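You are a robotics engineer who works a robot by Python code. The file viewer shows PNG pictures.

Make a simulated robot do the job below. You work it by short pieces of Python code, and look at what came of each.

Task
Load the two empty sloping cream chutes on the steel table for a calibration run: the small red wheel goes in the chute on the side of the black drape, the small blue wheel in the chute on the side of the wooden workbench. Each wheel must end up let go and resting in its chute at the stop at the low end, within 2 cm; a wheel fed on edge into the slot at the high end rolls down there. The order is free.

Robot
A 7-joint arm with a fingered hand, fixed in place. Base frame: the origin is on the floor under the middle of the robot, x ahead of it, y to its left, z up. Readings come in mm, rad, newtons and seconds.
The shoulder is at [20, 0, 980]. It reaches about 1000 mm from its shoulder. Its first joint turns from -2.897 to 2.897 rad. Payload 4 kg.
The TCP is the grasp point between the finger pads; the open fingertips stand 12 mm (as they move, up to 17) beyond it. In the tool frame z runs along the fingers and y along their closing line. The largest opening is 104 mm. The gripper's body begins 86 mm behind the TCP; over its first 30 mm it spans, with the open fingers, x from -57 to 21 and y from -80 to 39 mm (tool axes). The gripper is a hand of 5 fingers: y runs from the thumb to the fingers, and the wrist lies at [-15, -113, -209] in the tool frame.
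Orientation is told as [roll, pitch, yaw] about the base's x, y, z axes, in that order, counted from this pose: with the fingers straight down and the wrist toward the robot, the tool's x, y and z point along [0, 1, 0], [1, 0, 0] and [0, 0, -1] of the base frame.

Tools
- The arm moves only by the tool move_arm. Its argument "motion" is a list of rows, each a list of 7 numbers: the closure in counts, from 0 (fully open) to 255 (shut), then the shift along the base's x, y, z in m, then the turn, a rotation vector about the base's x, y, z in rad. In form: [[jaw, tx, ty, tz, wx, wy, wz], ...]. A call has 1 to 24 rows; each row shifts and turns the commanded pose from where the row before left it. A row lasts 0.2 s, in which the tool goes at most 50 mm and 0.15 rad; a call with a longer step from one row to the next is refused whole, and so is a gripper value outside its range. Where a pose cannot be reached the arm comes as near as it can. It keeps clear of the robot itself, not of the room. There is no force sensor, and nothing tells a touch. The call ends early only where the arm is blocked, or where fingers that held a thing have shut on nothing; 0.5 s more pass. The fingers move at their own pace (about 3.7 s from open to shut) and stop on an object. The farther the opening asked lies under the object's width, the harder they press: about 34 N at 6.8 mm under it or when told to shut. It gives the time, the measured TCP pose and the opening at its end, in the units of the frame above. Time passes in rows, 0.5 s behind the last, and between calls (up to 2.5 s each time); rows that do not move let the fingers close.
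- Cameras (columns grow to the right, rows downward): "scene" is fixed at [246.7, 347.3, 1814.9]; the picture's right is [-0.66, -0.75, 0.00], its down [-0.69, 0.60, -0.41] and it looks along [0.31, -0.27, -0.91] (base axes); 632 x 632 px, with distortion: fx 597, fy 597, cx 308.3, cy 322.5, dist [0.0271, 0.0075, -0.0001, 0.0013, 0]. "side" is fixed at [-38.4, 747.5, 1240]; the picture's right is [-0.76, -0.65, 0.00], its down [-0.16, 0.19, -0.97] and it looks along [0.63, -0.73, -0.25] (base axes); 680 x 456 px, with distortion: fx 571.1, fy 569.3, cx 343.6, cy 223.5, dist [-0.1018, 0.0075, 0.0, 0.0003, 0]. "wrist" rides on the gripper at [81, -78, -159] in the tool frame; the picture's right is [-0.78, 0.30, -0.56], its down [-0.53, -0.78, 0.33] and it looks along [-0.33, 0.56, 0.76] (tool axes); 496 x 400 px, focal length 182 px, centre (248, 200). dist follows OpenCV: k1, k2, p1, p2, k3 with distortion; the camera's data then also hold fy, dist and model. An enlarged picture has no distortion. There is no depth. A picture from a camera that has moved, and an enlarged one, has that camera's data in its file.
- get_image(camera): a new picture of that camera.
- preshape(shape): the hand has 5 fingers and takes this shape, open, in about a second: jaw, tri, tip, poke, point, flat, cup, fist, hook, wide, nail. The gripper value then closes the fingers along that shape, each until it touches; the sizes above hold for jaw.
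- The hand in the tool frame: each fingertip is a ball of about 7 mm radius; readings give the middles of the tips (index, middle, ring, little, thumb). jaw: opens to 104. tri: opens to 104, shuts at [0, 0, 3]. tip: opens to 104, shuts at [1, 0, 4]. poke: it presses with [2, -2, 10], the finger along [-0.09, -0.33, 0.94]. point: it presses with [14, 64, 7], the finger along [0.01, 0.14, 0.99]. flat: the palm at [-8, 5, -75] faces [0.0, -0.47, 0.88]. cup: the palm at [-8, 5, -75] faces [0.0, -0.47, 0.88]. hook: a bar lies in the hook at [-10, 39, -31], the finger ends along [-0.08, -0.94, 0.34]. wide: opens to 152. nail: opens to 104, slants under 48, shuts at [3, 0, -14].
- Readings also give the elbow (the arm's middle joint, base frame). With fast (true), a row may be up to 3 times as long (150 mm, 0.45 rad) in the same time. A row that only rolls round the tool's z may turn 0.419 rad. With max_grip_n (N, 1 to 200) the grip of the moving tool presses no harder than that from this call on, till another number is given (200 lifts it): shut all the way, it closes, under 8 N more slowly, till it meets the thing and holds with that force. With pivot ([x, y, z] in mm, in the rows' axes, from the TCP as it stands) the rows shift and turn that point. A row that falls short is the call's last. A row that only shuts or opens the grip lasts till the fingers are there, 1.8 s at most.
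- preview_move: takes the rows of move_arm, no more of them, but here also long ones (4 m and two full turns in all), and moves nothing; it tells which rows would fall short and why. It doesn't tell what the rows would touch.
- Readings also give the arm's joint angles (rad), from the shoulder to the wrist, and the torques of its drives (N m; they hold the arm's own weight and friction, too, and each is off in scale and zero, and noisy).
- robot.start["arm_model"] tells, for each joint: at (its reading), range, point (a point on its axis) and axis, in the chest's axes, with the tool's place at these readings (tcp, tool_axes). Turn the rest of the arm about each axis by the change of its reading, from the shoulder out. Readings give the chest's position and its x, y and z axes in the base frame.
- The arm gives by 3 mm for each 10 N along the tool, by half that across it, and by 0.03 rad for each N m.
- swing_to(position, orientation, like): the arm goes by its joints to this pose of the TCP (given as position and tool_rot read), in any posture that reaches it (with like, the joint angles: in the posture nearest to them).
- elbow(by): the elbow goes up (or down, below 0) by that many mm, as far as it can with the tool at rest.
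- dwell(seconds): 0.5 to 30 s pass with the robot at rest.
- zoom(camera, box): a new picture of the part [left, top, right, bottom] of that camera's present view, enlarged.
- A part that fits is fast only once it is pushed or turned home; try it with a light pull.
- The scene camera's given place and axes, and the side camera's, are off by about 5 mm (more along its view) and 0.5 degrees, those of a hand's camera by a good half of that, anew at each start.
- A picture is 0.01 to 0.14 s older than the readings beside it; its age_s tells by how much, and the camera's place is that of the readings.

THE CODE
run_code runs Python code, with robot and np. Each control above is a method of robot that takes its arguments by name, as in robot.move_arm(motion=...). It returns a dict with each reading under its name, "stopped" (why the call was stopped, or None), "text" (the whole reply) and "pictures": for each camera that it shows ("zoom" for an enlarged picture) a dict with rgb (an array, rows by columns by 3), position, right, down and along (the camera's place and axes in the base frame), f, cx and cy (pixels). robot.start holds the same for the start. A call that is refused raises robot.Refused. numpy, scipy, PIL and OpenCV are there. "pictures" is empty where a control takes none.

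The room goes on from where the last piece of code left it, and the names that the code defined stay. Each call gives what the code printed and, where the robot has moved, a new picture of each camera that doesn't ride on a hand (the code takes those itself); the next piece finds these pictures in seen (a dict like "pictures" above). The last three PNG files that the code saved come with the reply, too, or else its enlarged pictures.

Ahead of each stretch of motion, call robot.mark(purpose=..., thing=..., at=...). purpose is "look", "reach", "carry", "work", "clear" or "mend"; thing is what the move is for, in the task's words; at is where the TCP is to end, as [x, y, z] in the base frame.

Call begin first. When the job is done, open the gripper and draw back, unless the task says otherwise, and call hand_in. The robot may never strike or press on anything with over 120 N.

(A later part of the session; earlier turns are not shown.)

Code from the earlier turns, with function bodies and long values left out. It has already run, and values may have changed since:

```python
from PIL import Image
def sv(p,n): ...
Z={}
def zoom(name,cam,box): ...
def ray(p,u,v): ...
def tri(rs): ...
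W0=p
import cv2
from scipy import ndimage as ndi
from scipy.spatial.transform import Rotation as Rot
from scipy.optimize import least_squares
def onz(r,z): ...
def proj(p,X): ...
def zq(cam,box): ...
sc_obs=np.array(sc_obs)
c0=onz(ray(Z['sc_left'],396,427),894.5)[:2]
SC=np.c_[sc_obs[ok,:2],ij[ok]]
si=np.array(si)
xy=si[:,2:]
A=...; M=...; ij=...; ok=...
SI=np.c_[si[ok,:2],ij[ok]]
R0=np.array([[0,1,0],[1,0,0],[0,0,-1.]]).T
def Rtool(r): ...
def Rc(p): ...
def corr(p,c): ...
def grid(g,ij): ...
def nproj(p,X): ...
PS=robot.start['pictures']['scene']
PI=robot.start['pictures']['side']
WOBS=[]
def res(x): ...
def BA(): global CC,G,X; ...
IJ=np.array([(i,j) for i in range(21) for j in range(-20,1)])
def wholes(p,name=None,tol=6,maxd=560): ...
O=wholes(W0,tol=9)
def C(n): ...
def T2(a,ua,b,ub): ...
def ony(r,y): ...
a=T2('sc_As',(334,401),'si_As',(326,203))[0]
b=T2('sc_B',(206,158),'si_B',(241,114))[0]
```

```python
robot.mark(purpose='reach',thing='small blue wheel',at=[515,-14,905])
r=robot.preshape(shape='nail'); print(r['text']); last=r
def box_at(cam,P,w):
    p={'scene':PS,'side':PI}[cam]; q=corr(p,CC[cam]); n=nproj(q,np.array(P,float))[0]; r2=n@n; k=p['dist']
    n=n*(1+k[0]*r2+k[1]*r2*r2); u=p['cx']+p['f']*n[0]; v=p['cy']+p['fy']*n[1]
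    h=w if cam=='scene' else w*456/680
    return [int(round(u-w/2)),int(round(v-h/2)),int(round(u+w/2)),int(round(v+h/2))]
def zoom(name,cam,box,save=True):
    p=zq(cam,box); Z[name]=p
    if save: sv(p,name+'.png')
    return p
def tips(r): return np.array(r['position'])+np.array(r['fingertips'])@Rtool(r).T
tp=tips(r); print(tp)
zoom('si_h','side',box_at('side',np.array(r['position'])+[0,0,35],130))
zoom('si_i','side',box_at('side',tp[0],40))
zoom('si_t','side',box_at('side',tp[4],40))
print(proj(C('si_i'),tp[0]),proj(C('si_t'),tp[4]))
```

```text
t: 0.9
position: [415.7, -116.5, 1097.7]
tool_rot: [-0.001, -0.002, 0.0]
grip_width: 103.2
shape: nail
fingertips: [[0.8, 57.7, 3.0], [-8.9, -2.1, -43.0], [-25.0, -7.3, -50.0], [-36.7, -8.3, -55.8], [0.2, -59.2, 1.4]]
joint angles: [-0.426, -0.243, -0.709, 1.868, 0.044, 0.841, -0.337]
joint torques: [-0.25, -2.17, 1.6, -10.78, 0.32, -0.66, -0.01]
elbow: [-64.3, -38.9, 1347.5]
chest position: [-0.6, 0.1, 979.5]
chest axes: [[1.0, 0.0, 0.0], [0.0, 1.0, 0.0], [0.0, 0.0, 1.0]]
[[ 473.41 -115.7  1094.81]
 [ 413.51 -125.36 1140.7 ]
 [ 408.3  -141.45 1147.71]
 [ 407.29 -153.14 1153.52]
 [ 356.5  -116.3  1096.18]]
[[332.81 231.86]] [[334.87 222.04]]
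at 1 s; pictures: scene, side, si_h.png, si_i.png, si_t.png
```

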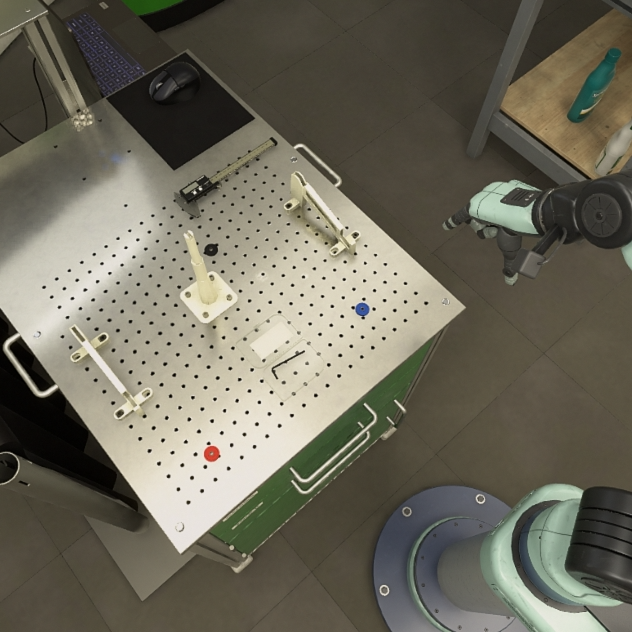

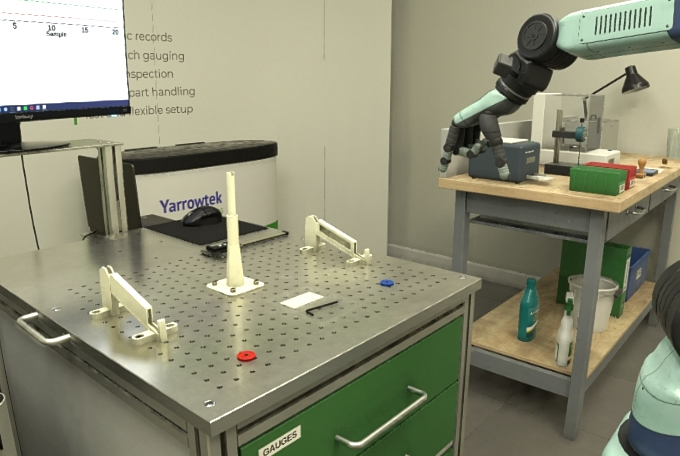

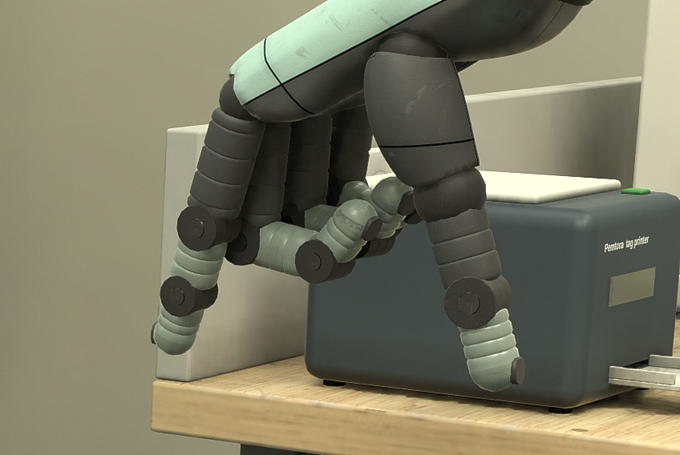

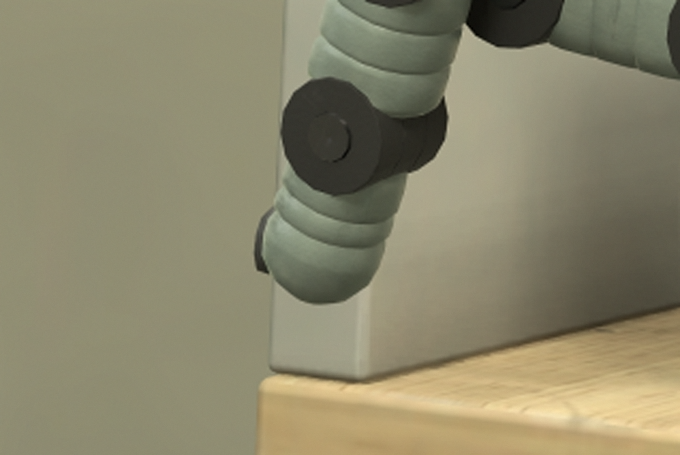

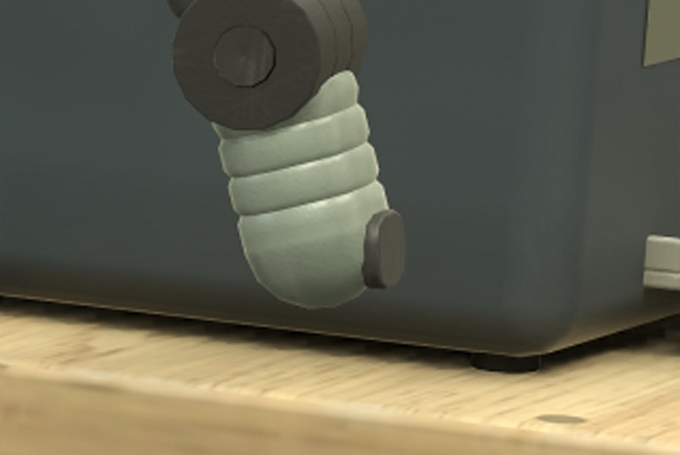

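```python
jaw=0
def rows_to(P,R,j1,n=None,P0=None,Rs=None,j0=None,vmax=42,wmax=0.13,jfrac=1.0):
    P0=np.array(last['position'],float) if P0 is None else np.array(P0,float); Rs=Rtool(last) if Rs is None else Rs; j0=jaw if j0 is None else j0
    d=np.array(P,float)-P0; w=Rot.from_matrix(R@Rs.T).as_rotvec()
    if n is None: n=int(max(2,np.ceil(1.5*np.linalg.norm(d)/vmax),np.ceil(1.5*np.linalg.norm(w)/wmax)))
    t=np.linspace(0,1,n+1); s=3*t**2-2*t**3; ds=np.diff(s)
    return [[float(round(j0+(j1-j0)*min(1,t[k+1]/jfrac))),*(d*ds[k]/1000).tolist(),*(w*ds[k]).tolist()] for k in range(n)]
LOG=[]
def go(rows,**kw):
    global last,jaw
    r=robot.move_arm(motion=rows,**kw); last=r; jaw=rows[-1][0]; LOG.append(r)
    print(r['text']); print('stopped',r['stopped']); return r
rows=rows_to([513,-14,925],R0,169,n=12)
print(robot.preview_move(motion=rows)['text'])
robot.mark(purpose='reach',thing='small blue wheel',at=[513,-14,925])
r=go(rows)
tp=tips(r); print(tp[[0,4]])
mid=tp[[0,4]].mean(0)
zoom('si_h','side',box_at('side',mid+[0,0,-8],70))
zoom('sc_h','scene',box_at('scene',mid+[0,0,-8],70))
W1=robot.get_image(camera='wrist')['pictures']['wrist']
zoom('w_h','wrist',[185,180,309,280])
for n in ('si_h','sc_h','w_h'): print(n,proj(C(n),tp[[0,4]]))
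```

```text
every row is in reach
fingertips at the last pose, as now bent (base frame): [[571.0, -13.0, 922.0], [511.0, -23.0, 968.0], [506.0, -39.0, 975.0], [506.0, -51.0, 981.0], [454.0, -14.0, 923.0]]
t: 3.9
position: [513.8, -14.4, 925.8]
tool_rot: [-0.001, -0.002, 0.0]
grip_width: 32.9
shape: nail
fingertips: [[2.5, 21.9, -15.3], [-8.8, -4.8, -47.4], [-25.4, -7.2, -55.0], [-35.4, -8.0, -62.0], [0.9, -23.1, -16.2]]
joint angles: [-0.447, 0.22, -0.585, 1.997, 0.522, 0.353, -0.522]
joint torques: [0.24, -10.91, -0.6, -8.26, 0.25, -0.65, -0.01]
elbow: [96.1, 37.1, 1352.2]
joints allow a turn about the tool's z of: [0.0, -3.491]
chest position: [-0.6, 0.1, 979.5]
chest axes: [[1.0, 0.0, 0.0], [0.0, 1.0, 0.0], [0.0, 0.0, 1.0]]
stopped None
[[535.67 -11.88 941.14]
 [490.67 -13.48 941.95]]
si_h [[240.51 162.76]
 [449.42 206.86]]
sc_h [[232.87 213.87]
 [410.17 376.05]]
w_h [[292.76 115.63]
 [248.24 275.29]]
at 4 s; pictures: scene, side, si_h.png, sc_h.png, w_h.png
```

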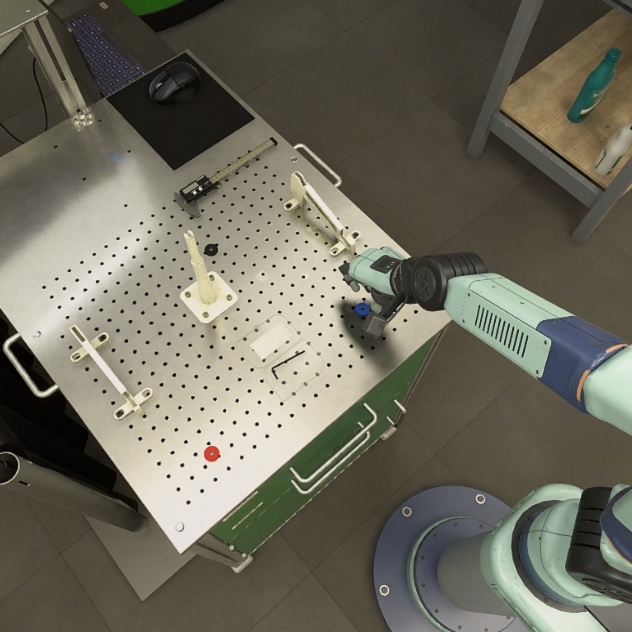

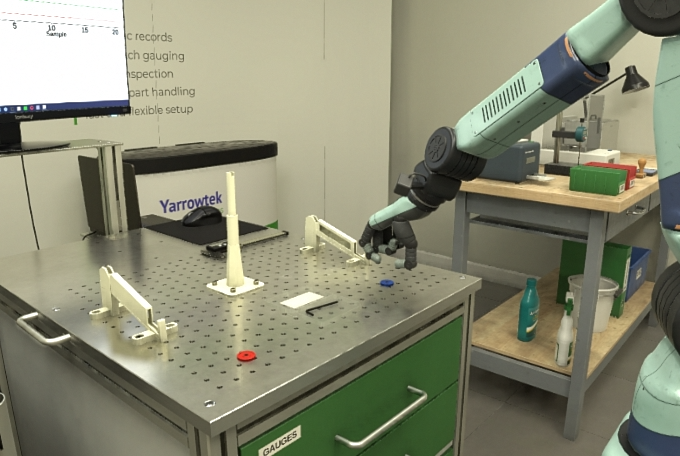

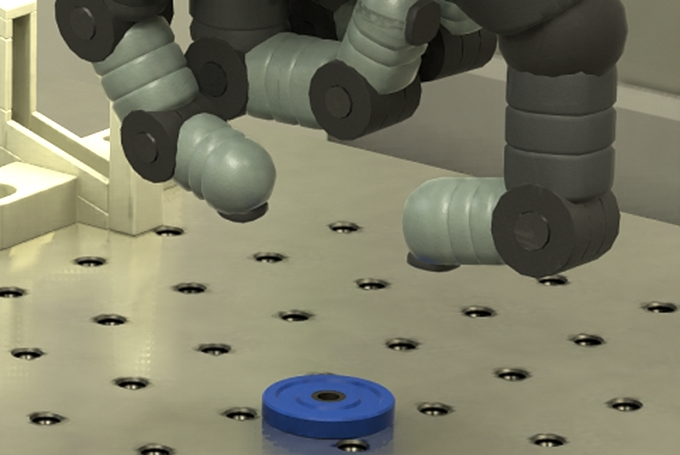

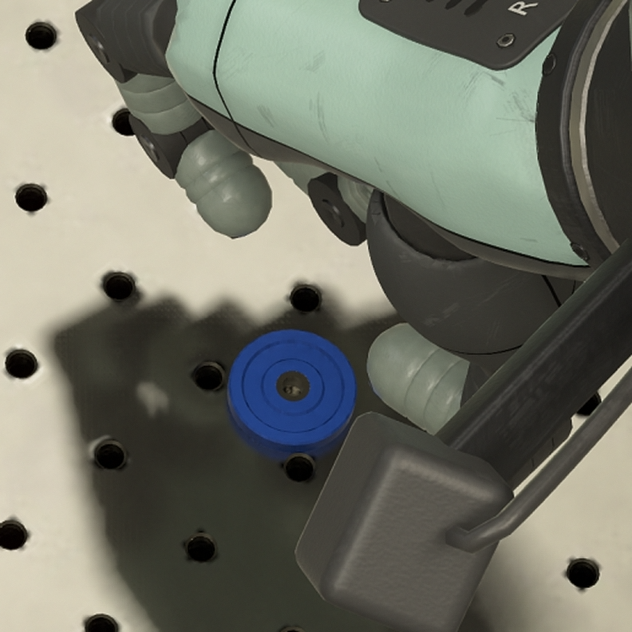

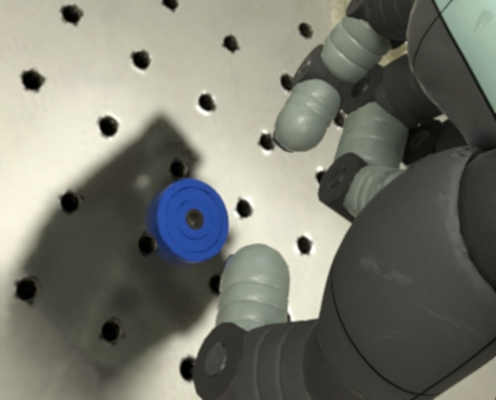

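```python
O=wholes(W1,tol=8,maxd=380); WOBS.append((W1,O)); BA()
print('blue',T2('sc_blue',(319,302),'si_blue',(338,222)))
print('index',T2('sc_h',(234,200),'si_h',(240,177)),tp[0])
print('thumb',T2('sc_h',(408,363),'si_h',(444,217)),tp[4])
print('w',proj(C('w_h'),np.array([T2('sc_h',(234,200),'si_h',(240,177))[0],T2('sc_h',(408,363),'si_h',(444,217))[0],T2('sc_blue',(319,302),'si_blue',(338,222))[0]])))
print('idx DIP face',T2('sc_h',(148,148),'si_h',(143,146)))
zoom('si_i','side',box_at('side',tp[0]+[5,0,0],30))
zoom('si_t','side',box_at('side',tp[4]-[8,0,0],30))
zoom('sc_h2','scene',box_at('scene',mid,50))
```

```text
wrist holes 98 offset [-1.04 -0.44] [0.46 0.35]
grid [451.39 396.72 897.14] 0.00295 sd [1.76 1.62 1.99]
scene [1.28 0.13 4.07] [ 0.06  0.14 -0.39]
side [ 0.6   0.56 -1.49] [ 0.24  0.16 -0.12]
wrist [ 0.09 -0.66 -0.83] [-0.22  0.04 -0.1 ]
rms 0.06421692912522191 0.1296400577754028
blue (array([514.55, -12.13, 901.22]), 0.03)
index (array([538.46, -15.81, 936.7 ]), 0.17) [535.67 -11.88 941.14]
thumb (array([493.25, -16.29, 938.61]), 0.01) [490.67 -13.48 941.95]
w [[297.31 120.55]
 [253.58 273.65]
 [192.17 215.52]]
idx DIP face (array([555.53,  -9.34, 940.6 ]), 0.15)
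at 4 s; pictures: si_i.png, si_t.png, sc_h2.png
```

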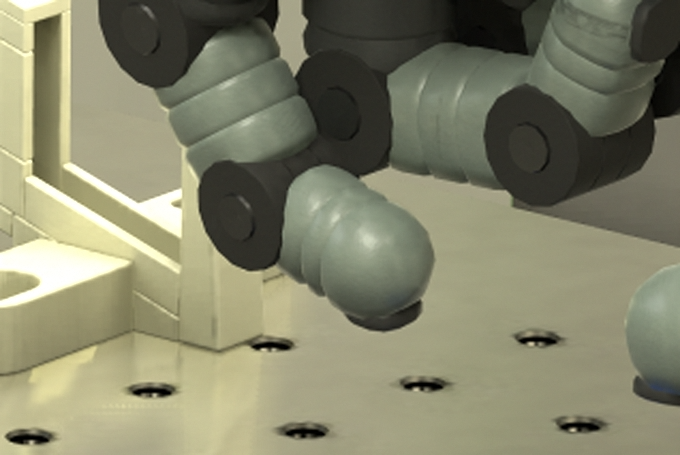

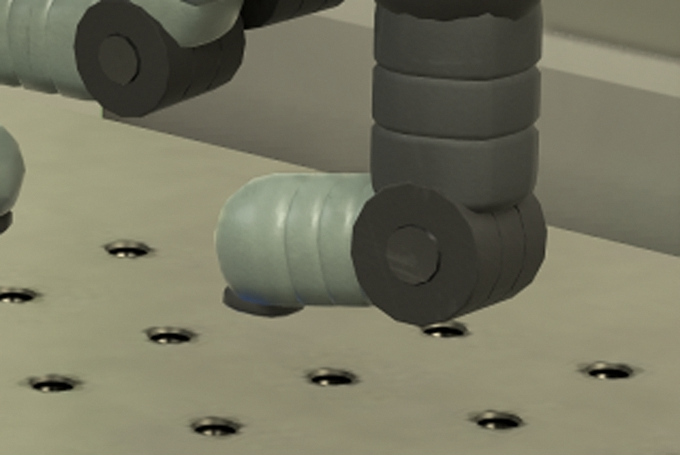

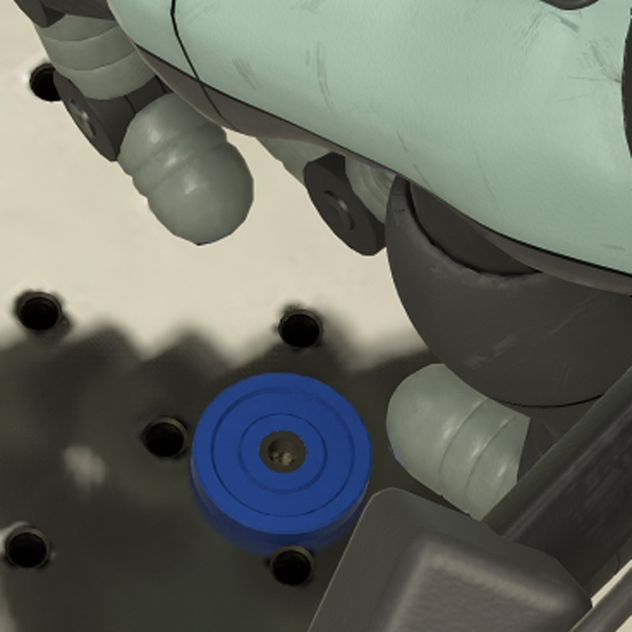

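```python
def rel(d,n,j=None,w=(0,0,0)):
    j=jaw if j is None else j
    t=np.linspace(0,1,n+1); ds=np.diff(3*t**2-2*t**3)
    return [[float(j),*(np.array(d,float)*k/1000).tolist(),*(np.array(w,float)*k).tolist()] for k in ds]
robot.mark(purpose='reach',thing='small blue wheel',at=[512,-11,893])
r=go(rel([-1.6,3.6,-28.5],4))
OFF=np.array([2.7,-3.4,-3.9])
def look(P,ws=44,wc=50,wb=[195,195,288,270],tag=''):
    zoom('si_h'+tag,'side',box_at('side',P,ws)); zoom('sc_h'+tag,'scene',box_at('scene',P,wc)); zoom('w_h'+tag,'wrist',wb)
tp=tips(r)+OFF
look(np.array([512,-12,905]),ws=54)
for n in ('si_h','sc_h','w_h'): print(n,proj(C(n),tp[[0,4]]))
```

```text
t: 5.0
position: [513.0, -11.4, 897.1]
tool_rot: [-0.001, -0.002, -0.002]
grip_width: 35.6
shape: nail
fingertips: [[2.6, 24.2, -13.4], [-8.8, -4.1, -46.9], [-25.4, -7.2, -55.0], [-35.4, -8.0, -62.0], [0.8, -26.3, -15.1]]
joint angles: [-0.372, 0.26, -0.496, 2.033, 0.627, 0.279, -0.62]
joint torques: [0.07, -11.2, -0.74, -7.98, 0.23, -0.61, 0.02]
elbow: [110.4, 37.3, 1347.2]
joints allow a turn about the tool's z of: [3.491, -3.491]
chest position: [-0.6, 0.1, 979.5]
chest axes: [[1.0, 0.0, 0.0], [0.0, 1.0, 0.0], [0.0, 0.0, 1.0]]
stopped None
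si_h [[182.05 174.03]
 [483.47 240.52]]
sc_h [[182.76 164.95]
 [452.12 411.85]]
w_h [[330.83  75.25]
 [267.69 305.04]]
at 5 s; pictures: scene, side, si_h.png, sc_h.png, w_h.png
```

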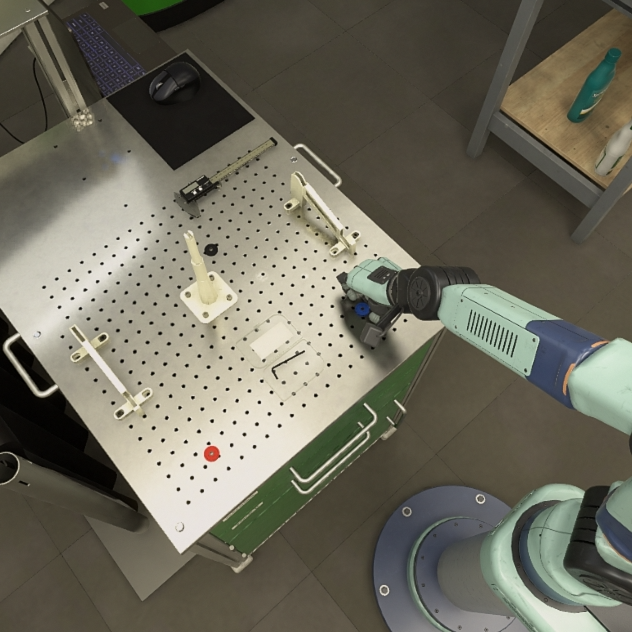

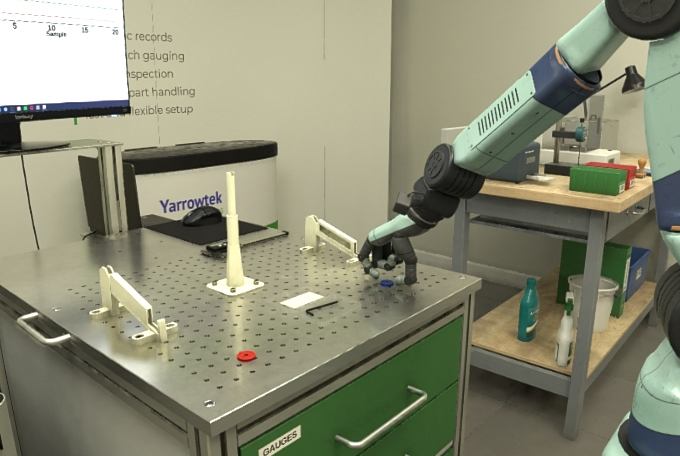

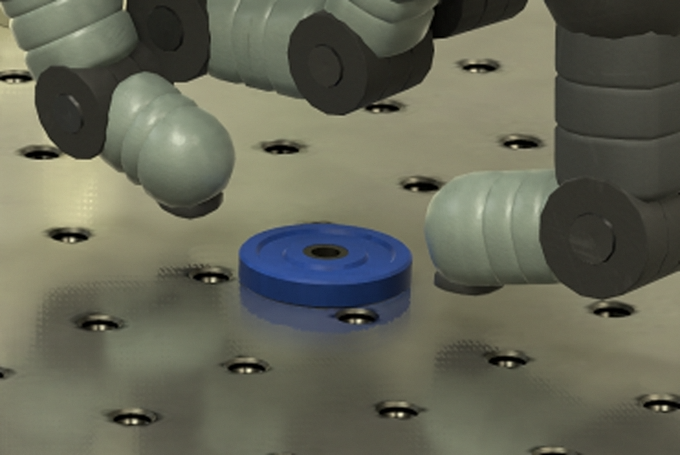

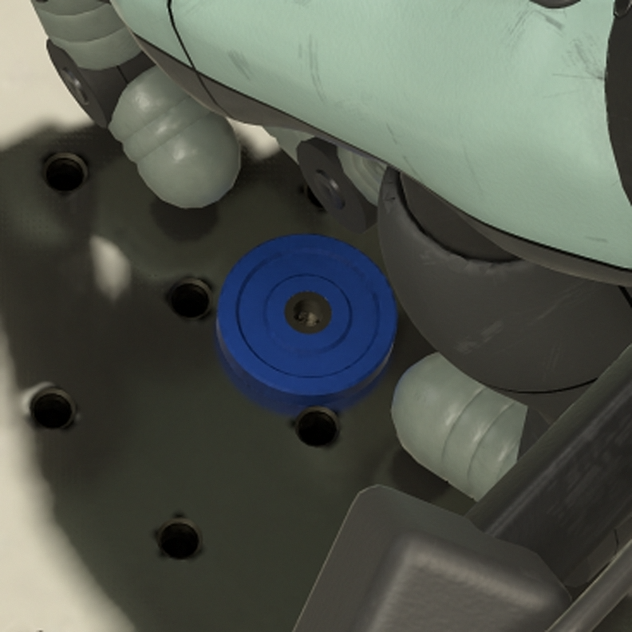

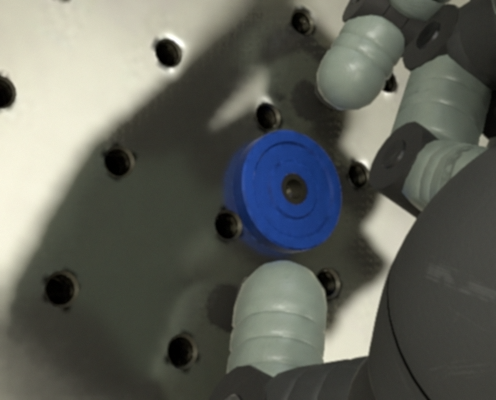

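```python
a=T2('sc_h',(191,158),'si_h',(186,160)); b=T2('sc_h',(447,408),'si_h',(481,228)); print(a,b,(a[0]+b[0])/2)
print(proj(C('w_h'),np.array([a[0],b[0],[514.55,-12.13,901.22]])))
for n,P in (('si_i',a[0]),('si_t',b[0])): zoom(n,'side',box_at('side',P-[0,0,9],36))
zoom('sc_h2','scene',box_at('scene',(a[0]+b[0])/2,40))
for n,P in (('si_i',a[0]),('si_t',b[0])): print(proj(C(n),np.array([P,[P[0],P[1],897.1]])),Z[n]['f']/((P-C(n)['position'])@C(n)['along']))
print(proj(C('sc_h2'),np.array([a[0],b[0]])))
```

```text
(array([539.44, -12.86, 908.65]), 0.2) (array([489.52, -13.13, 910.24]), 0.2) [514.48 -12.99 909.45]
[[338.33  75.69]
 [270.52 301.03]
 [279.88 185.97]]
[[337.83 157.25]
 [336.27 247.83]] 8.288168548910217
[[341.65 154.92]
 [338.71 260.99]] 8.558358411494458
[[160.06 167.21]
 [480.78 477.6 ]]
at 5 s; pictures: si_i.png, si_t.png, sc_h2.png
```

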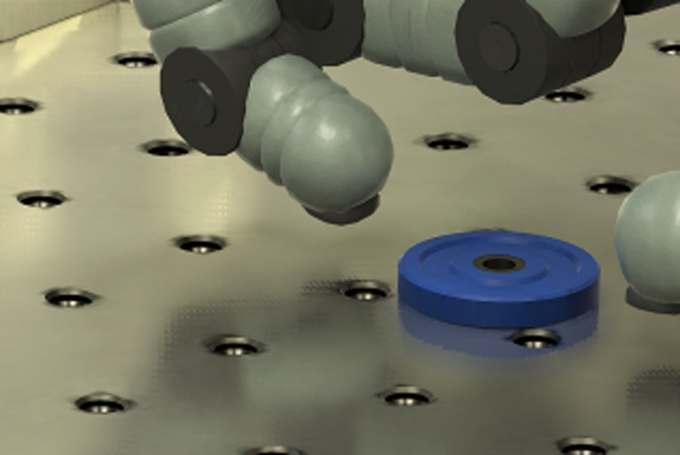

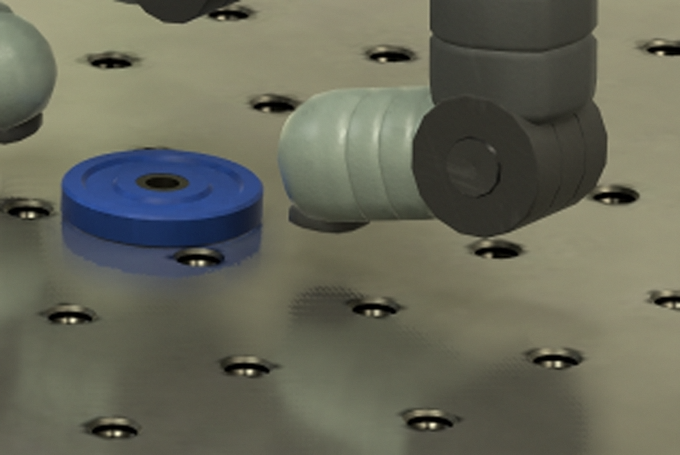

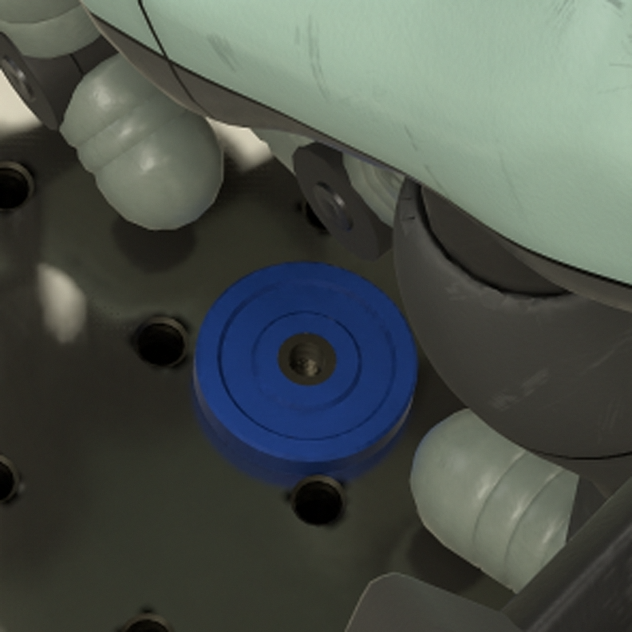

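```python
robot.mark(purpose='reach',thing='small blue wheel',at=[513,-11,891])
r=go(rel([-0.3,0.7,-5.8],2)+[[255,0,0,0,0,0,0]],max_grip_n=5)
look(np.array([512,-12,905]),ws=54)
```

```text
t: 7.3
position: [511.6, -9.1, 894.4]
tool_rot: [0.0, -0.004, 0.0]
grip_width: 19.1
shape: nail
fingertips: [[3.0, 15.0, -14.5], [-8.5, -3.6, -52.3], [-25.5, -7.1, -59.6], [-35.6, -6.9, -65.7], [3.2, -17.9, -14.8]]
joint angles: [-0.351, 0.265, -0.471, 2.039, 0.653, 0.265, -0.646]
joint torques: [-0.09, -9.57, -0.15, -6.32, 0.07, -0.25, -0.02]
elbow: [112.5, 32.8, 1348.3]
joints allow a turn about the tool's z of: [3.491, -3.665]
chest position: [-0.7, 0.1, 979.5]
chest axes: [[1.0, 0.0, 0.0001], [0.0, 1.0, 0.0], [-0.0001, 0.0, 1.0]]
stopped None
at 7 s; pictures: scene, side, si_h.png, sc_h.png, w_h.png
```

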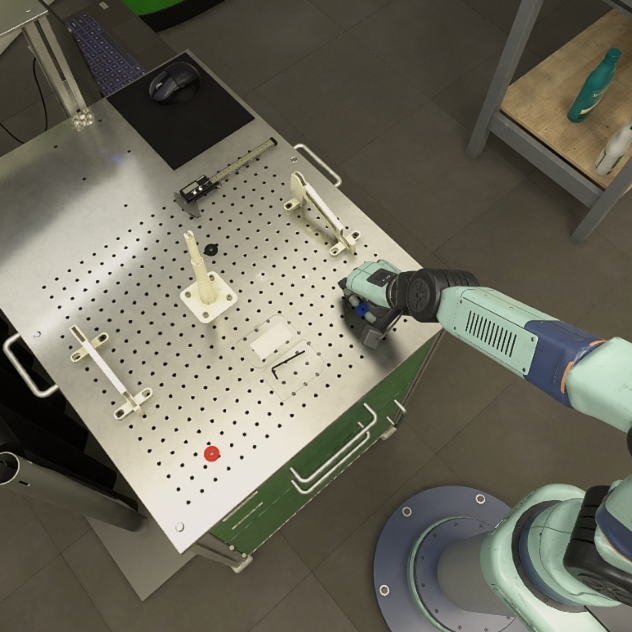

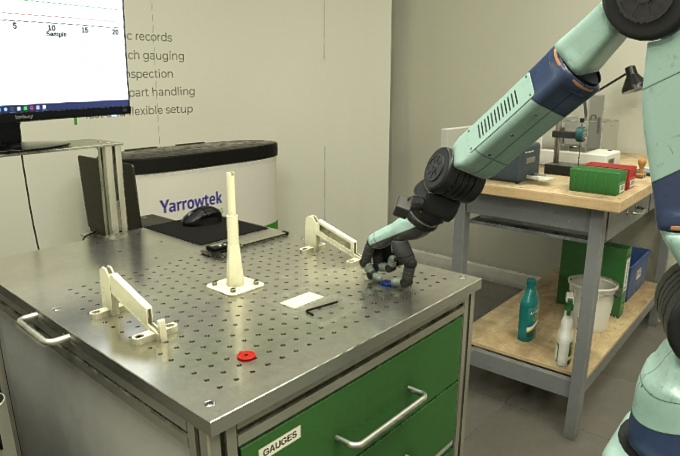

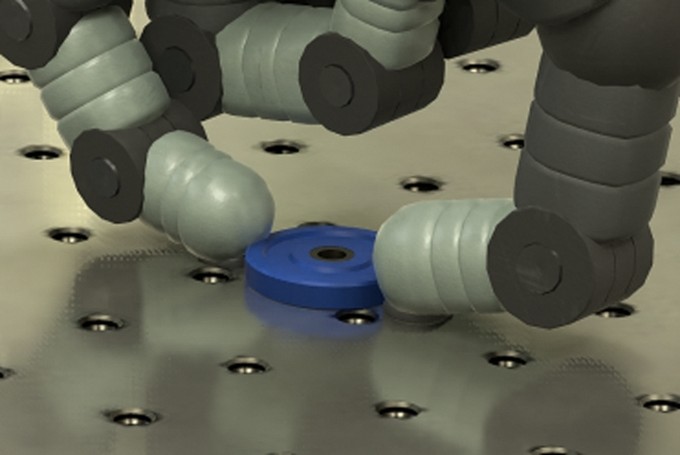

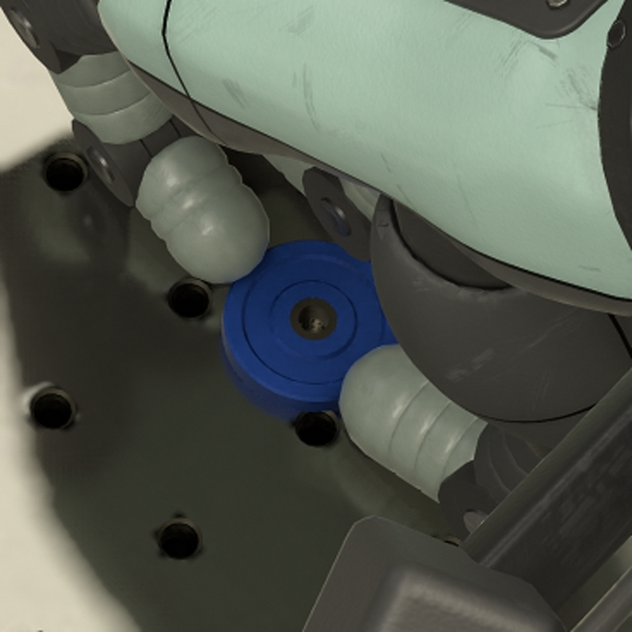

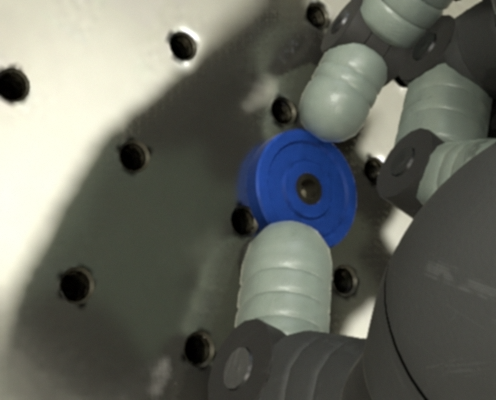

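```python
a=T2('sc_h',(222,233),'si_h',(228,214)); b=T2('sc_h',(397,398),'si_h',(425,258)); c=T2('sc_h',(313,318),'si_h',(329,253)); print(a,b,(a[0]+b[0])/2,c)
print(tips(last)[[0,4]])
```

```text
(array([530.12, -10.48, 903.45]), 0.19) (array([496.72, -11.05, 904.75]), 0.21) [513.42 -10.76 904.1 ] (array([513.62, -12.  , 901.19]), 0.22)
[[526.54  -6.1  908.96]
 [493.64  -5.9  909.13]]
at 7 s; pictures: none, as the robot has not moved
```

```python
robot.mark(purpose='carry',thing='small blue wheel',at=[512,-10,931])
r=go([[255,0,0,0.008,0,0,0]]*5)
tp=tips(r)+OFF
look(tp[[0,4]].mean(0),ws=54)
```

```text
t: 8.8
position: [510.2, -9.7, 931.3]
tool_rot: [-0.001, -0.002, 0.0]
grip_width: 18.1
shape: nail
fingertips: [[2.5, 15.5, -13.1], [-8.5, -2.5, -56.3], [-25.4, -6.4, -64.5], [-37.2, -6.0, -69.5], [3.2, -17.9, -14.8]]
joint angles: [-0.475, 0.202, -0.6, 2.0, 0.473, 0.361, -0.469]
joint torques: [-0.28, -10.84, -1.25, -8.93, 0.04, -0.52, 0.15]
elbow: [87.4, 37.4, 1351.2]
joints allow a turn about the tool's z of: [0.0, -3.491]
chest position: [-0.6, 0.1, 979.5]
chest axes: [[1.0, 0.0, 0.0], [0.0, 1.0, 0.0], [0.0, 0.0, 1.0]]
stopped None
at 9 s; pictures: scene, side, si_h.png, sc_h.png, w_h.png
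```

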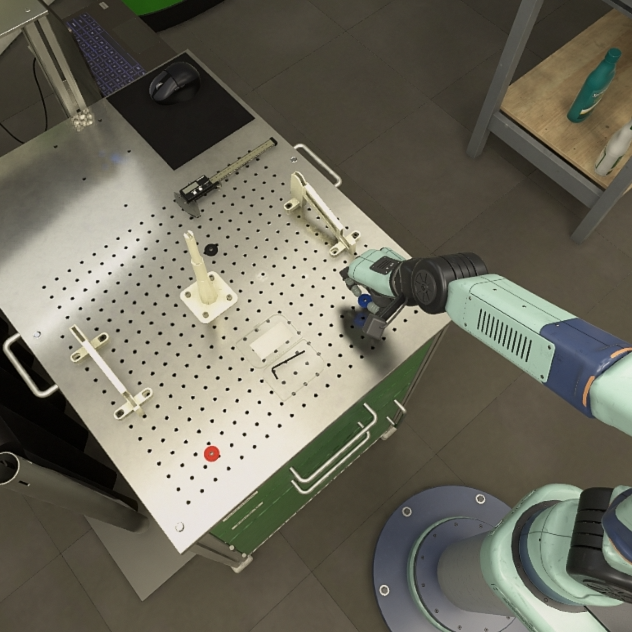

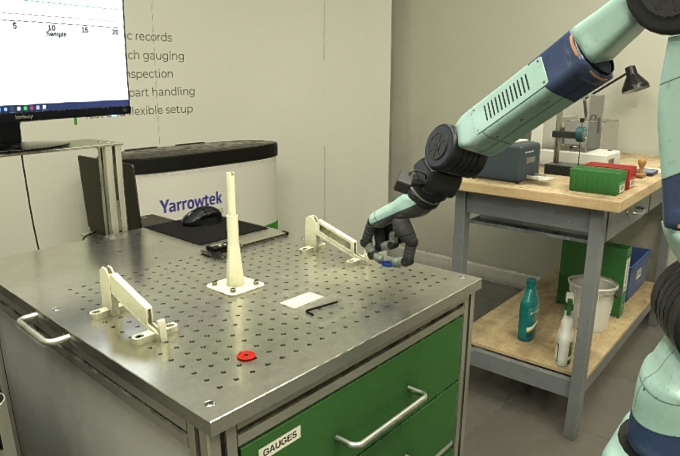

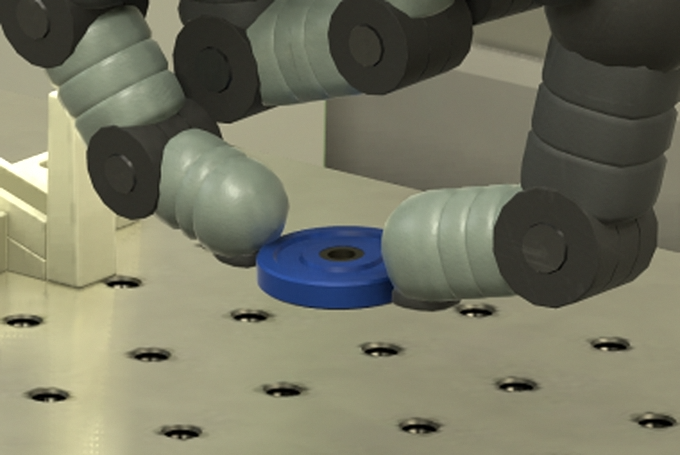

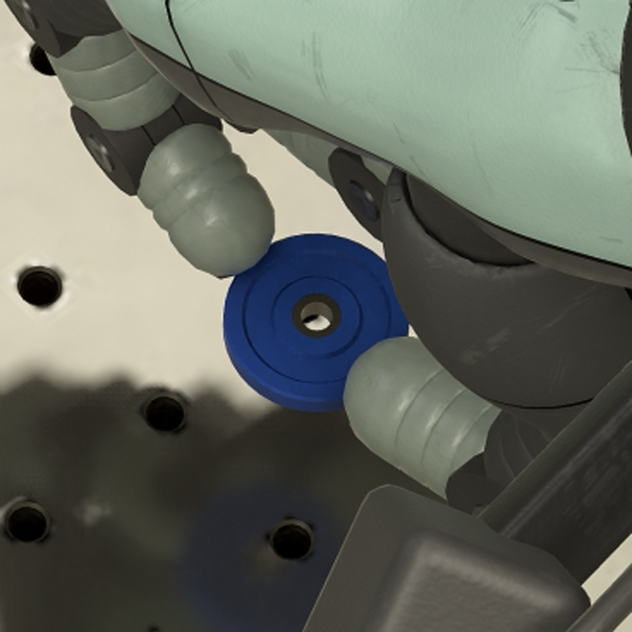

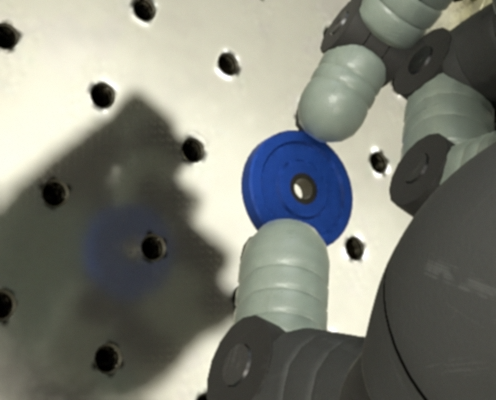

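```python
def edge_pts(p,col,near=None):
    im=cv2.GaussianBlur(p['rgb'].astype(np.float32),(0,0),0.7)
    s=(im[...,2]-im[...,0]) if col=='blue' else (im[...,0]-im[...,1])
    q=s/(im.sum(2)+30)
    m=q>(0.16 if col=='blue' else 0.2)
    lab,n=ndi.label(m); k=np.argmax(np.bincount(lab.ravel())[1:])+1; m=ndi.binary_fill_holes(lab==k)
    cs=max(cv2.findContours(m.astype(np.uint8),cv2.RETR_EXTERNAL,cv2.CHAIN_APPROX_NONE)[0],key=len)[:,0].astype(np.float32)
    hull=cv2.convexHull(cs); keep=np.array([cv2.pointPolygonTest(hull,(float(u),float(v)),True)<1.3 for u,v in cs])
    keep=ndi.minimum_filter1d(keep.astype(int),7,mode='wrap')>0
    sm=ndi.gaussian_filter1d(cs,4,axis=0,mode='wrap'); tg=np.roll(sm,-1,0)-np.roll(sm,1,0); nr=np.c_[tg[:,1],-tg[:,0]]; nr/=np.linalg.norm(nr,axis=1)[:,None]+1e-9
    nr*=np.sign(((cs-cs.mean(0))*nr).sum(1))[:,None]
    out=[]; ts=np.linspace(-4,4,33)
    for c,n_ in zip(sm[keep][::2],nr[keep][::2]):
        pts=c+ts[:,None]*n_; pr=np.stack([ndi.map_coordinates(im[...,k],pts.T[::-1],order=1) for k in range(3)],1)
        dv=pr[-3:].mean(0)-pr[:3].mean(0); f=(pr-pr[:3].mean(0))@dv/(dv@dv+1e-6)
        i=np.argmax(f>0.5)
        if i>0: out.append(c+n_*(ts[i-1]+0.25*(0.5-f[i-1])/(f[i]-f[i-1])))
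    return np.array(out)
def circ(c,n,R,k=90):
    a=np.cross(n,[1,0,0.01]);a/=np.linalg.norm(a);b=np.cross(n,a);t=np.linspace(0,2*np.pi,k,endpoint=False)
    return c+R*(np.cos(t)[:,None]*a+np.sin(t)[:,None]*b)
ANG=np.linspace(0,2*np.pi,360,endpoint=False); DIRS=np.c_[np.cos(ANG),np.sin(ANG)]
def fitwheel(names,col,c0,n0,RT=(11.8,4.0),free=False,draw=True):
    cams=[C(n) for n in names]; E=[edge_pts(Z[n],col) for n in names]; n0=np.array(n0,float)
    a=np.cross(n0,[1,0,0.01]);a/=np.linalg.norm(a);b=np.cross(n0,a)
    def un(x):
        n=n0+x[3]*a+x[4]*b; n/=np.linalg.norm(n); R,T=(x[5:7] if free else RT); return x[:3],n,R,T
    def f(x):
        c,n,R,T=un(x); P=np.r_[circ(c+n*T/2,n,R),circ(c-n*T/2,n,R)]; o=[]
        for p,e in zip(cams,E):
            h=(proj(p,P)@DIRS.T).max(0); o.append((e@DIRS.T-h).max(1)*((c-p['position'])@p['along'])/p['f'])
        return np.concatenate(o)
    s=least_squares(f,np.r_[c0,0,0,RT] if free else np.r_[c0,0,0],loss='soft_l1',f_scale=0.1); c,n,R,T=un(s.x)
    print('wheel',c,'n',np.round(n,4).tolist(),'R,T',round(R,2),round(T,2),'rms',round(np.std(s.fun),3),[len(e) for e in E])
    if draw:
        for nm,p,e in zip(names,cams,E):
            im=Z[nm]['rgb'].copy()
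            for u,v in proj(p,np.r_[circ(c+n*T/2,n,R),circ(c-n*T/2,n,R)]): cv2.circle(im,(int(round(u)),int(round(v))),0,(255,255,0),-1)
            Image.fromarray(im).save('fit_'+nm+'.png')
    return c,n
c,n=fitwheel(['si_h','sc_h'],'blue',[512,-12,935],[0,0,1],free=True)
c,n=fitwheel(['si_h','sc_h'],'blue',[512,-12,935],[0,0,1])
fitwheel(['si_h'],'blue',c,[0,0,1],draw=False)
Rt=Rtool(last); cw=Rt.T@(c-OFF-np.array(last['position'])); nw=Rt.T@n; print('in tool',cw,np.round(nw,4).tolist())
AM=robot.start['arm_model']
def fk(q):
    pts=np.array(AM['point'],float); ax=np.array(AM['axis'],float); tcp=np.array(AM['tcp'],float); Rt=np.array(AM['tool_axes'],float).T
    for i in range(7):
        Q=Rot.from_rotvec(ax[i]/np.linalg.norm(ax[i])*(q[i]-AM['at'][i])).as_matrix(); o=pts[i].copy()
        pts[i+1:]=(pts[i+1:]-o)@Q.T+o; ax[i+1:]=ax[i+1:]@Q.T; tcp=Q@(tcp-o)+o; Rt=Q@Rt
    ch=np.array([-0.6,0.1,979.5]); return pts+ch,ax,tcp+ch,Rt
print(fk(last['joint angles'])[2],last['position'])
Rx=lambda a:Rot.from_rotvec([np.radians(a),0,0]).as_matrix()
rows=rows_to([748,-62,1010],Rx(90)@R0,255)
pv=robot.preview_move(motion=rows); print(pv)
```

```text
wheel [512.75 -12.25 934.99] n [0.0004, 0.0797, 0.9968] R,T 11.89 3.23 rms 0.183 [125, 170]
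wheel [512.75 -12.23 935.01] n [0.0199, 0.0533, 0.9984] R,T 11.8 4.0 rms 0.192 [125, 170]
wheel [528.58 -33.55 926.37] n [0.0065, 0.0644, 0.9979] R,T 11.8 4.0 rms 0.272 [125]
in tool [ 0.86 -0.13 -7.61] [0.0523, 0.0219, -0.9984]
[510.03  -9.86 930.47] [510.2, -9.7, 931.3]
{'stopped': None, 'text': 'every row is in reach\nfingertips at the last pose, as now bent (base frame): [[765.0, -75.0, 1012.0], [747.0, -119.0, 1000.0], [744.0, -126.0, 984.0], [744.0, -131.0, 972.0], [732.0, -77.0, 1012.0]]', 'every row is in reach': '', 'fingertips at the last pose, as now bent (base frame)': [[765.0, -75.0, 1012.0], [747.0, -119.0, 1000.0], [744.0, -126.0, 984.0], [744.0, -131.0, 972.0], [732.0, -77.0, 1012.0]], 'pictures': {}}
at 9 s; pictures: scene, side, fit_si_h.png, fit_sc_h.png
```

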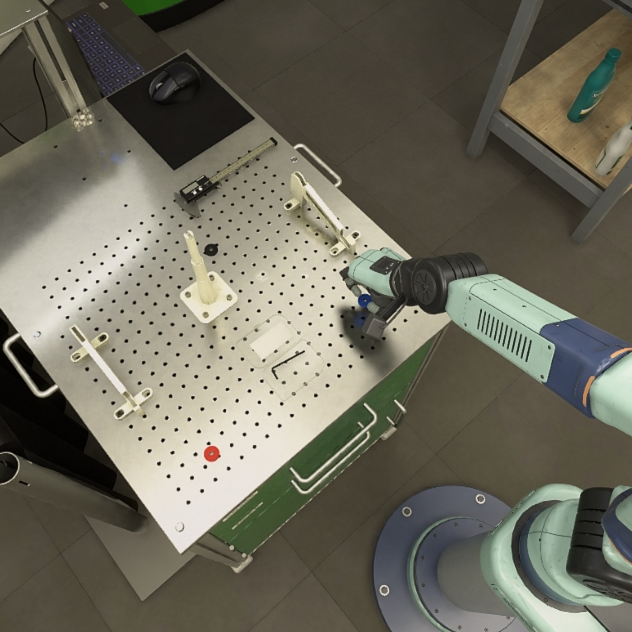

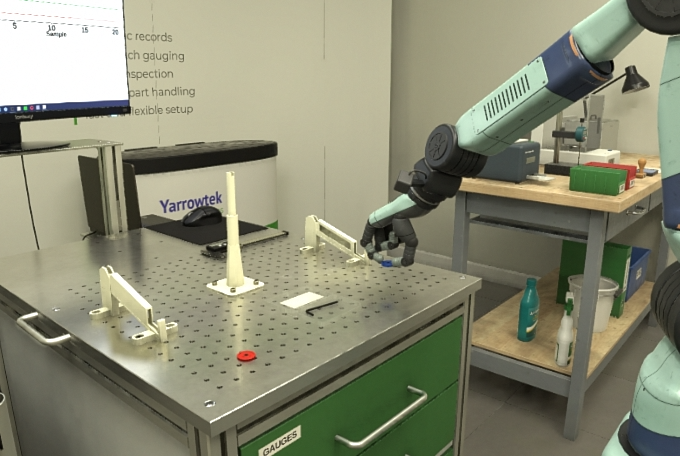

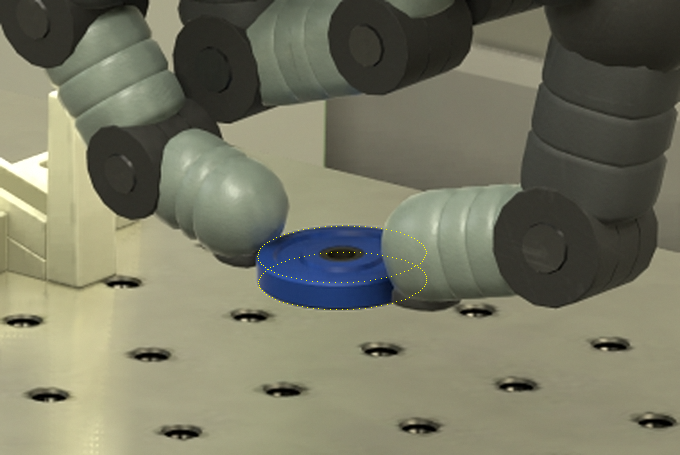

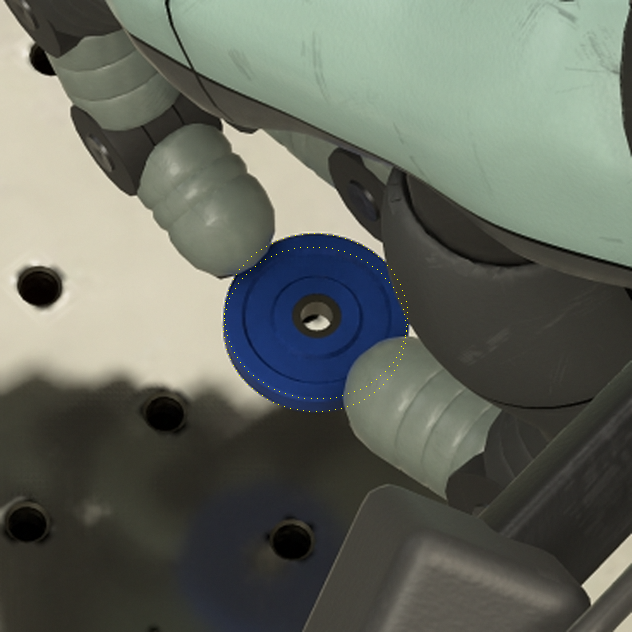

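```python
# slot frames in the refined camera frame
ra=[T2('sc_As',(334,401),'si_As',(326,203))[0],T2('sc_As',(419,341),'si_As',(399,183))[0]]
rb=[T2('sc_Bs',(383,365),'si_Bs',(327,180)),T2('sc_Bs',(447,321),'si_Bs',(367,169))]
print(ra,rb)
print('lo',T2('sc_A',(394,441),'si_A',(402,234)),T2('sc_B',(431,412),'si_B',(409,211)))
print('A slot far',[onz(ray(C('sc_As'),*uv),965.5) for uv in [(143,165),(172,153),(180,163),(226,131),(218,120),(240,97)]])
print('B slot far',[onz(ray(C('sc_Bs'),*uv),965.5) for uv in [(181,181),(199,172),(236,148),(253,131)]])
Ry=lambda a:Rot.from_rotvec([0,np.radians(a),0]).as_matrix()
Rz=lambda a:Rot.from_rotvec([0,0,np.radians(a)]).as_matrix()
def align(a,b):
    a=np.array(a,float)/np.linalg.norm(a); b=np.array(b,float)/np.linalg.norm(b); v=np.cross(a,b); return Rot.from_rotvec(v/np.linalg.norm(v)*np.arctan2(np.linalg.norm(v),a@b)).as_matrix()
n=np.array([0.012,0.062,0.998])
R1=Ry(4)@Rx(90); R1=align(R1@n,[0.003,-1,0])@R1; RB=R1@Rtool(last)
print(np.degrees(Rot.from_matrix(RB@R0.T).as_euler('xyz')))
HP=np.array([(x,y,z) for x in np.linspace(-58,24,7) for y in np.linspace(-68,65,9) for z in np.linspace(-129,-27,7)]+[(x,y,z) for x in (-6,11) for y in np.linspace(-52,50,14) for z in (-6,-20)]+[(0.9+12*np.cos(t),12*np.sin(t),-7.6) for t in np.linspace(0,6.28,12)])
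def obst():
    o=[]
    for y in (-74.8,373.2):
        for x in np.arange(600,768,4):
            top=927 if x<636 else (939+(x-637)*0.295 if x<732 else 971)
            for z in np.arange(top,897,-5):
                o+= [(x,y-5.5,z),(x,y+5.5,z)]
    return np.array(o)
OB=obst()
from scipy.spatial import cKDTree
KT=cKDTree(OB)
def bez(Ps,R1,n,j0,j1,rs=(0,1),js=(0,1)):
    Ps=np.array(Ps,float); t=np.linspace(0,1,400); from math import comb; k=len(Ps)-1
    B=sum(comb(k,i)*(t**i*(1-t)**(k-i))[:,None]*Ps[i] for i in range(k+1)); L=np.r_[0,np.cumsum(np.linalg.norm(np.diff(B,axis=0),axis=1))]
    u=np.linspace(0,1,n+1); ss=lambda u:3*u**2-2*u**3
    P=np.stack([np.interp(ss(u)*L[-1],L,B[:,i]) for i in range(3)],1)
    Rs=Rtool(last); w=Rot.from_matrix(R1@Rs.T).as_rotvec(); a=ss(np.clip((u-rs[0])/(rs[1]-rs[0]),0,1)); jj=j0+(j1-j0)*np.clip((u-js[0])/(js[1]-js[0]),0,1)
    rows=[[float(round(jj[i+1])),*((P[i+1]-P[i])/1000).tolist(),*(w*(a[i+1]-a[i])).tolist()] for i in range(n)]
    poses=[(P[i],Rot.from_rotvec(w*a[i]).as_matrix()@Rs) for i in range(n+1)]
    return rows,poses
P0=np.array(last['position']); P3=np.array([749,-74.8,995])-OFF-RB@cw
rows,poses=bez([P0,P0+[10,0,130],P3+[-70,-5,95],P3],RB,20,255,255,rs=(0.05,0.95))
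for (P,R),row in zip(poses[1:],rows):
    H=P+OFF+HP@R.T; print(P,'chute',round(KT.query(H)[0].min(),1),'zmin',round(H[:,2].min()),'wrist',P+R@[-15,-113,-209],round(np.linalg.norm(row[1:4])*1000),round(np.linalg.norm(row[4:]),3))
print(robot.preview_move(motion=rows)['text'])
```

```text
[array([731.2 , 378.1 , 966.56]), array([731.3 , 368.54, 966.61])] [(array([732.84, -70.26, 966.38]), 0.05), (array([732.62, -79.44, 966.58]), 0.03)]
lo (array([637.52, 372.91, 938.1 ]), 0.03) (array([639.1 , -75.15, 938.1 ]), 0.36)
A slot far [array([765.62, 378.94, 965.5 ]), array([764.88, 376.1 , 965.5 ]), array([763.44, 376.07, 965.5 ]), array([763.46, 370.8 , 965.5 ]), array([765.  , 370.77, 965.5 ]), array([765.73, 367.8 , 965.5 ])]
B slot far [array([767.04, -69.95, 965.5 ]), array([766.68, -72.28, 965.5 ]), array([766.53, -77.56, 965.5 ]), array([767.09, -80.53, 965.5 ])]
[93.44  4.03 -0.63]
[510.4   -9.71 933.66] chute 37.2 zmin 936 wrist [ 396.98  -24.5  1142.45] 2 0.0
[511.16  -9.8  940.41] chute 41.7 zmin 942 wrist [ 397.82  -27.56 1149.01] 7 0.015
[512.95 -10.17 950.97] chute 48.2 zmin 953 wrist [ 399.82  -36.37 1158.8 ] 11 0.041
[516.49 -11.1  964.65] chute 56.1 zmin 966 wrist [ 403.66  -50.44 1170.55] 14 0.065
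[522.57 -12.9  980.52] chute 64.8 zmin 981 wrist [ 410.07  -69.22 1182.63] 17 0.085
[531.95 -15.82 997.41] chute 72.7 zmin 997 wrist [ 419.77  -91.96 1193.09] 20 0.102
[ 545.05  -19.98 1013.93] chute 75.7 zmin 1010 wrist [ 433.1  -117.64 1199.96] 21 0.115
[ 561.82  -25.29 1028.7 ] chute 77.9 zmin 1016 wrist [ 449.98 -144.91 1201.49] 23 0.125
[ 581.7   -31.44 1040.55] chute 76.4 zmin 1020 wrist [ 469.8  -172.22 1196.55] 24 0.132
[ 603.77  -38.01 1048.73] chute 71.1 zmin 1019 wrist [ 491.64 -197.99 1184.76] 24 0.136
[ 626.97  -44.51 1052.84] chute 62.4 zmin 1015 wrist [ 514.42 -220.82 1166.5 ] 24 0.136
[ 650.17  -50.48 1052.85] chute 48.0 zmin 1008 wrist [ 537.05 -239.67 1142.78] 24 0.132
[ 672.25  -55.54 1049.08] chute 36.8 zmin 997 wrist [ 558.45 -253.95 1115.09] 23 0.125
[ 692.24  -59.42 1042.17] chute 27.9 zmin 985 wrist [ 577.71 -263.61 1085.34] 22 0.115
[ 709.36  -62.02 1033.12] chute 21.0 zmin 972 wrist [ 594.1  -269.1  1055.66] 20 0.102
[ 723.18  -63.46 1023.16] chute 17.0 zmin 959 wrist [ 607.25 -271.33 1028.32] 17 0.085
[ 733.61  -64.01 1013.61] chute 13.6 zmin 947 wrist [ 617.14 -271.48 1005.51] 14 0.065
[ 740.82  -64.02 1005.68] chute 10.8 zmin 934 wrist [ 624.   -270.79  989.14] 11 0.041
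[ 745.06  -63.85 1000.38] chute 9.7 zmin 926 wrist [ 628.12 -270.29  980.88] 7 0.015
[746.49 -63.76 998.49] chute 9.6 zmin 925 wrist [ 629.55 -270.2   978.99] 2 0.0
every row is in reach
fingertips at the last pose, as now bent (base frame): [[764.0, -77.0, 999.0], [744.0, -120.0, 986.0], [739.0, -126.0, 970.0], [739.0, -130.0, 957.0], [730.0, -79.0, 1001.0]]
at 9 s; pictures: scene, side
```

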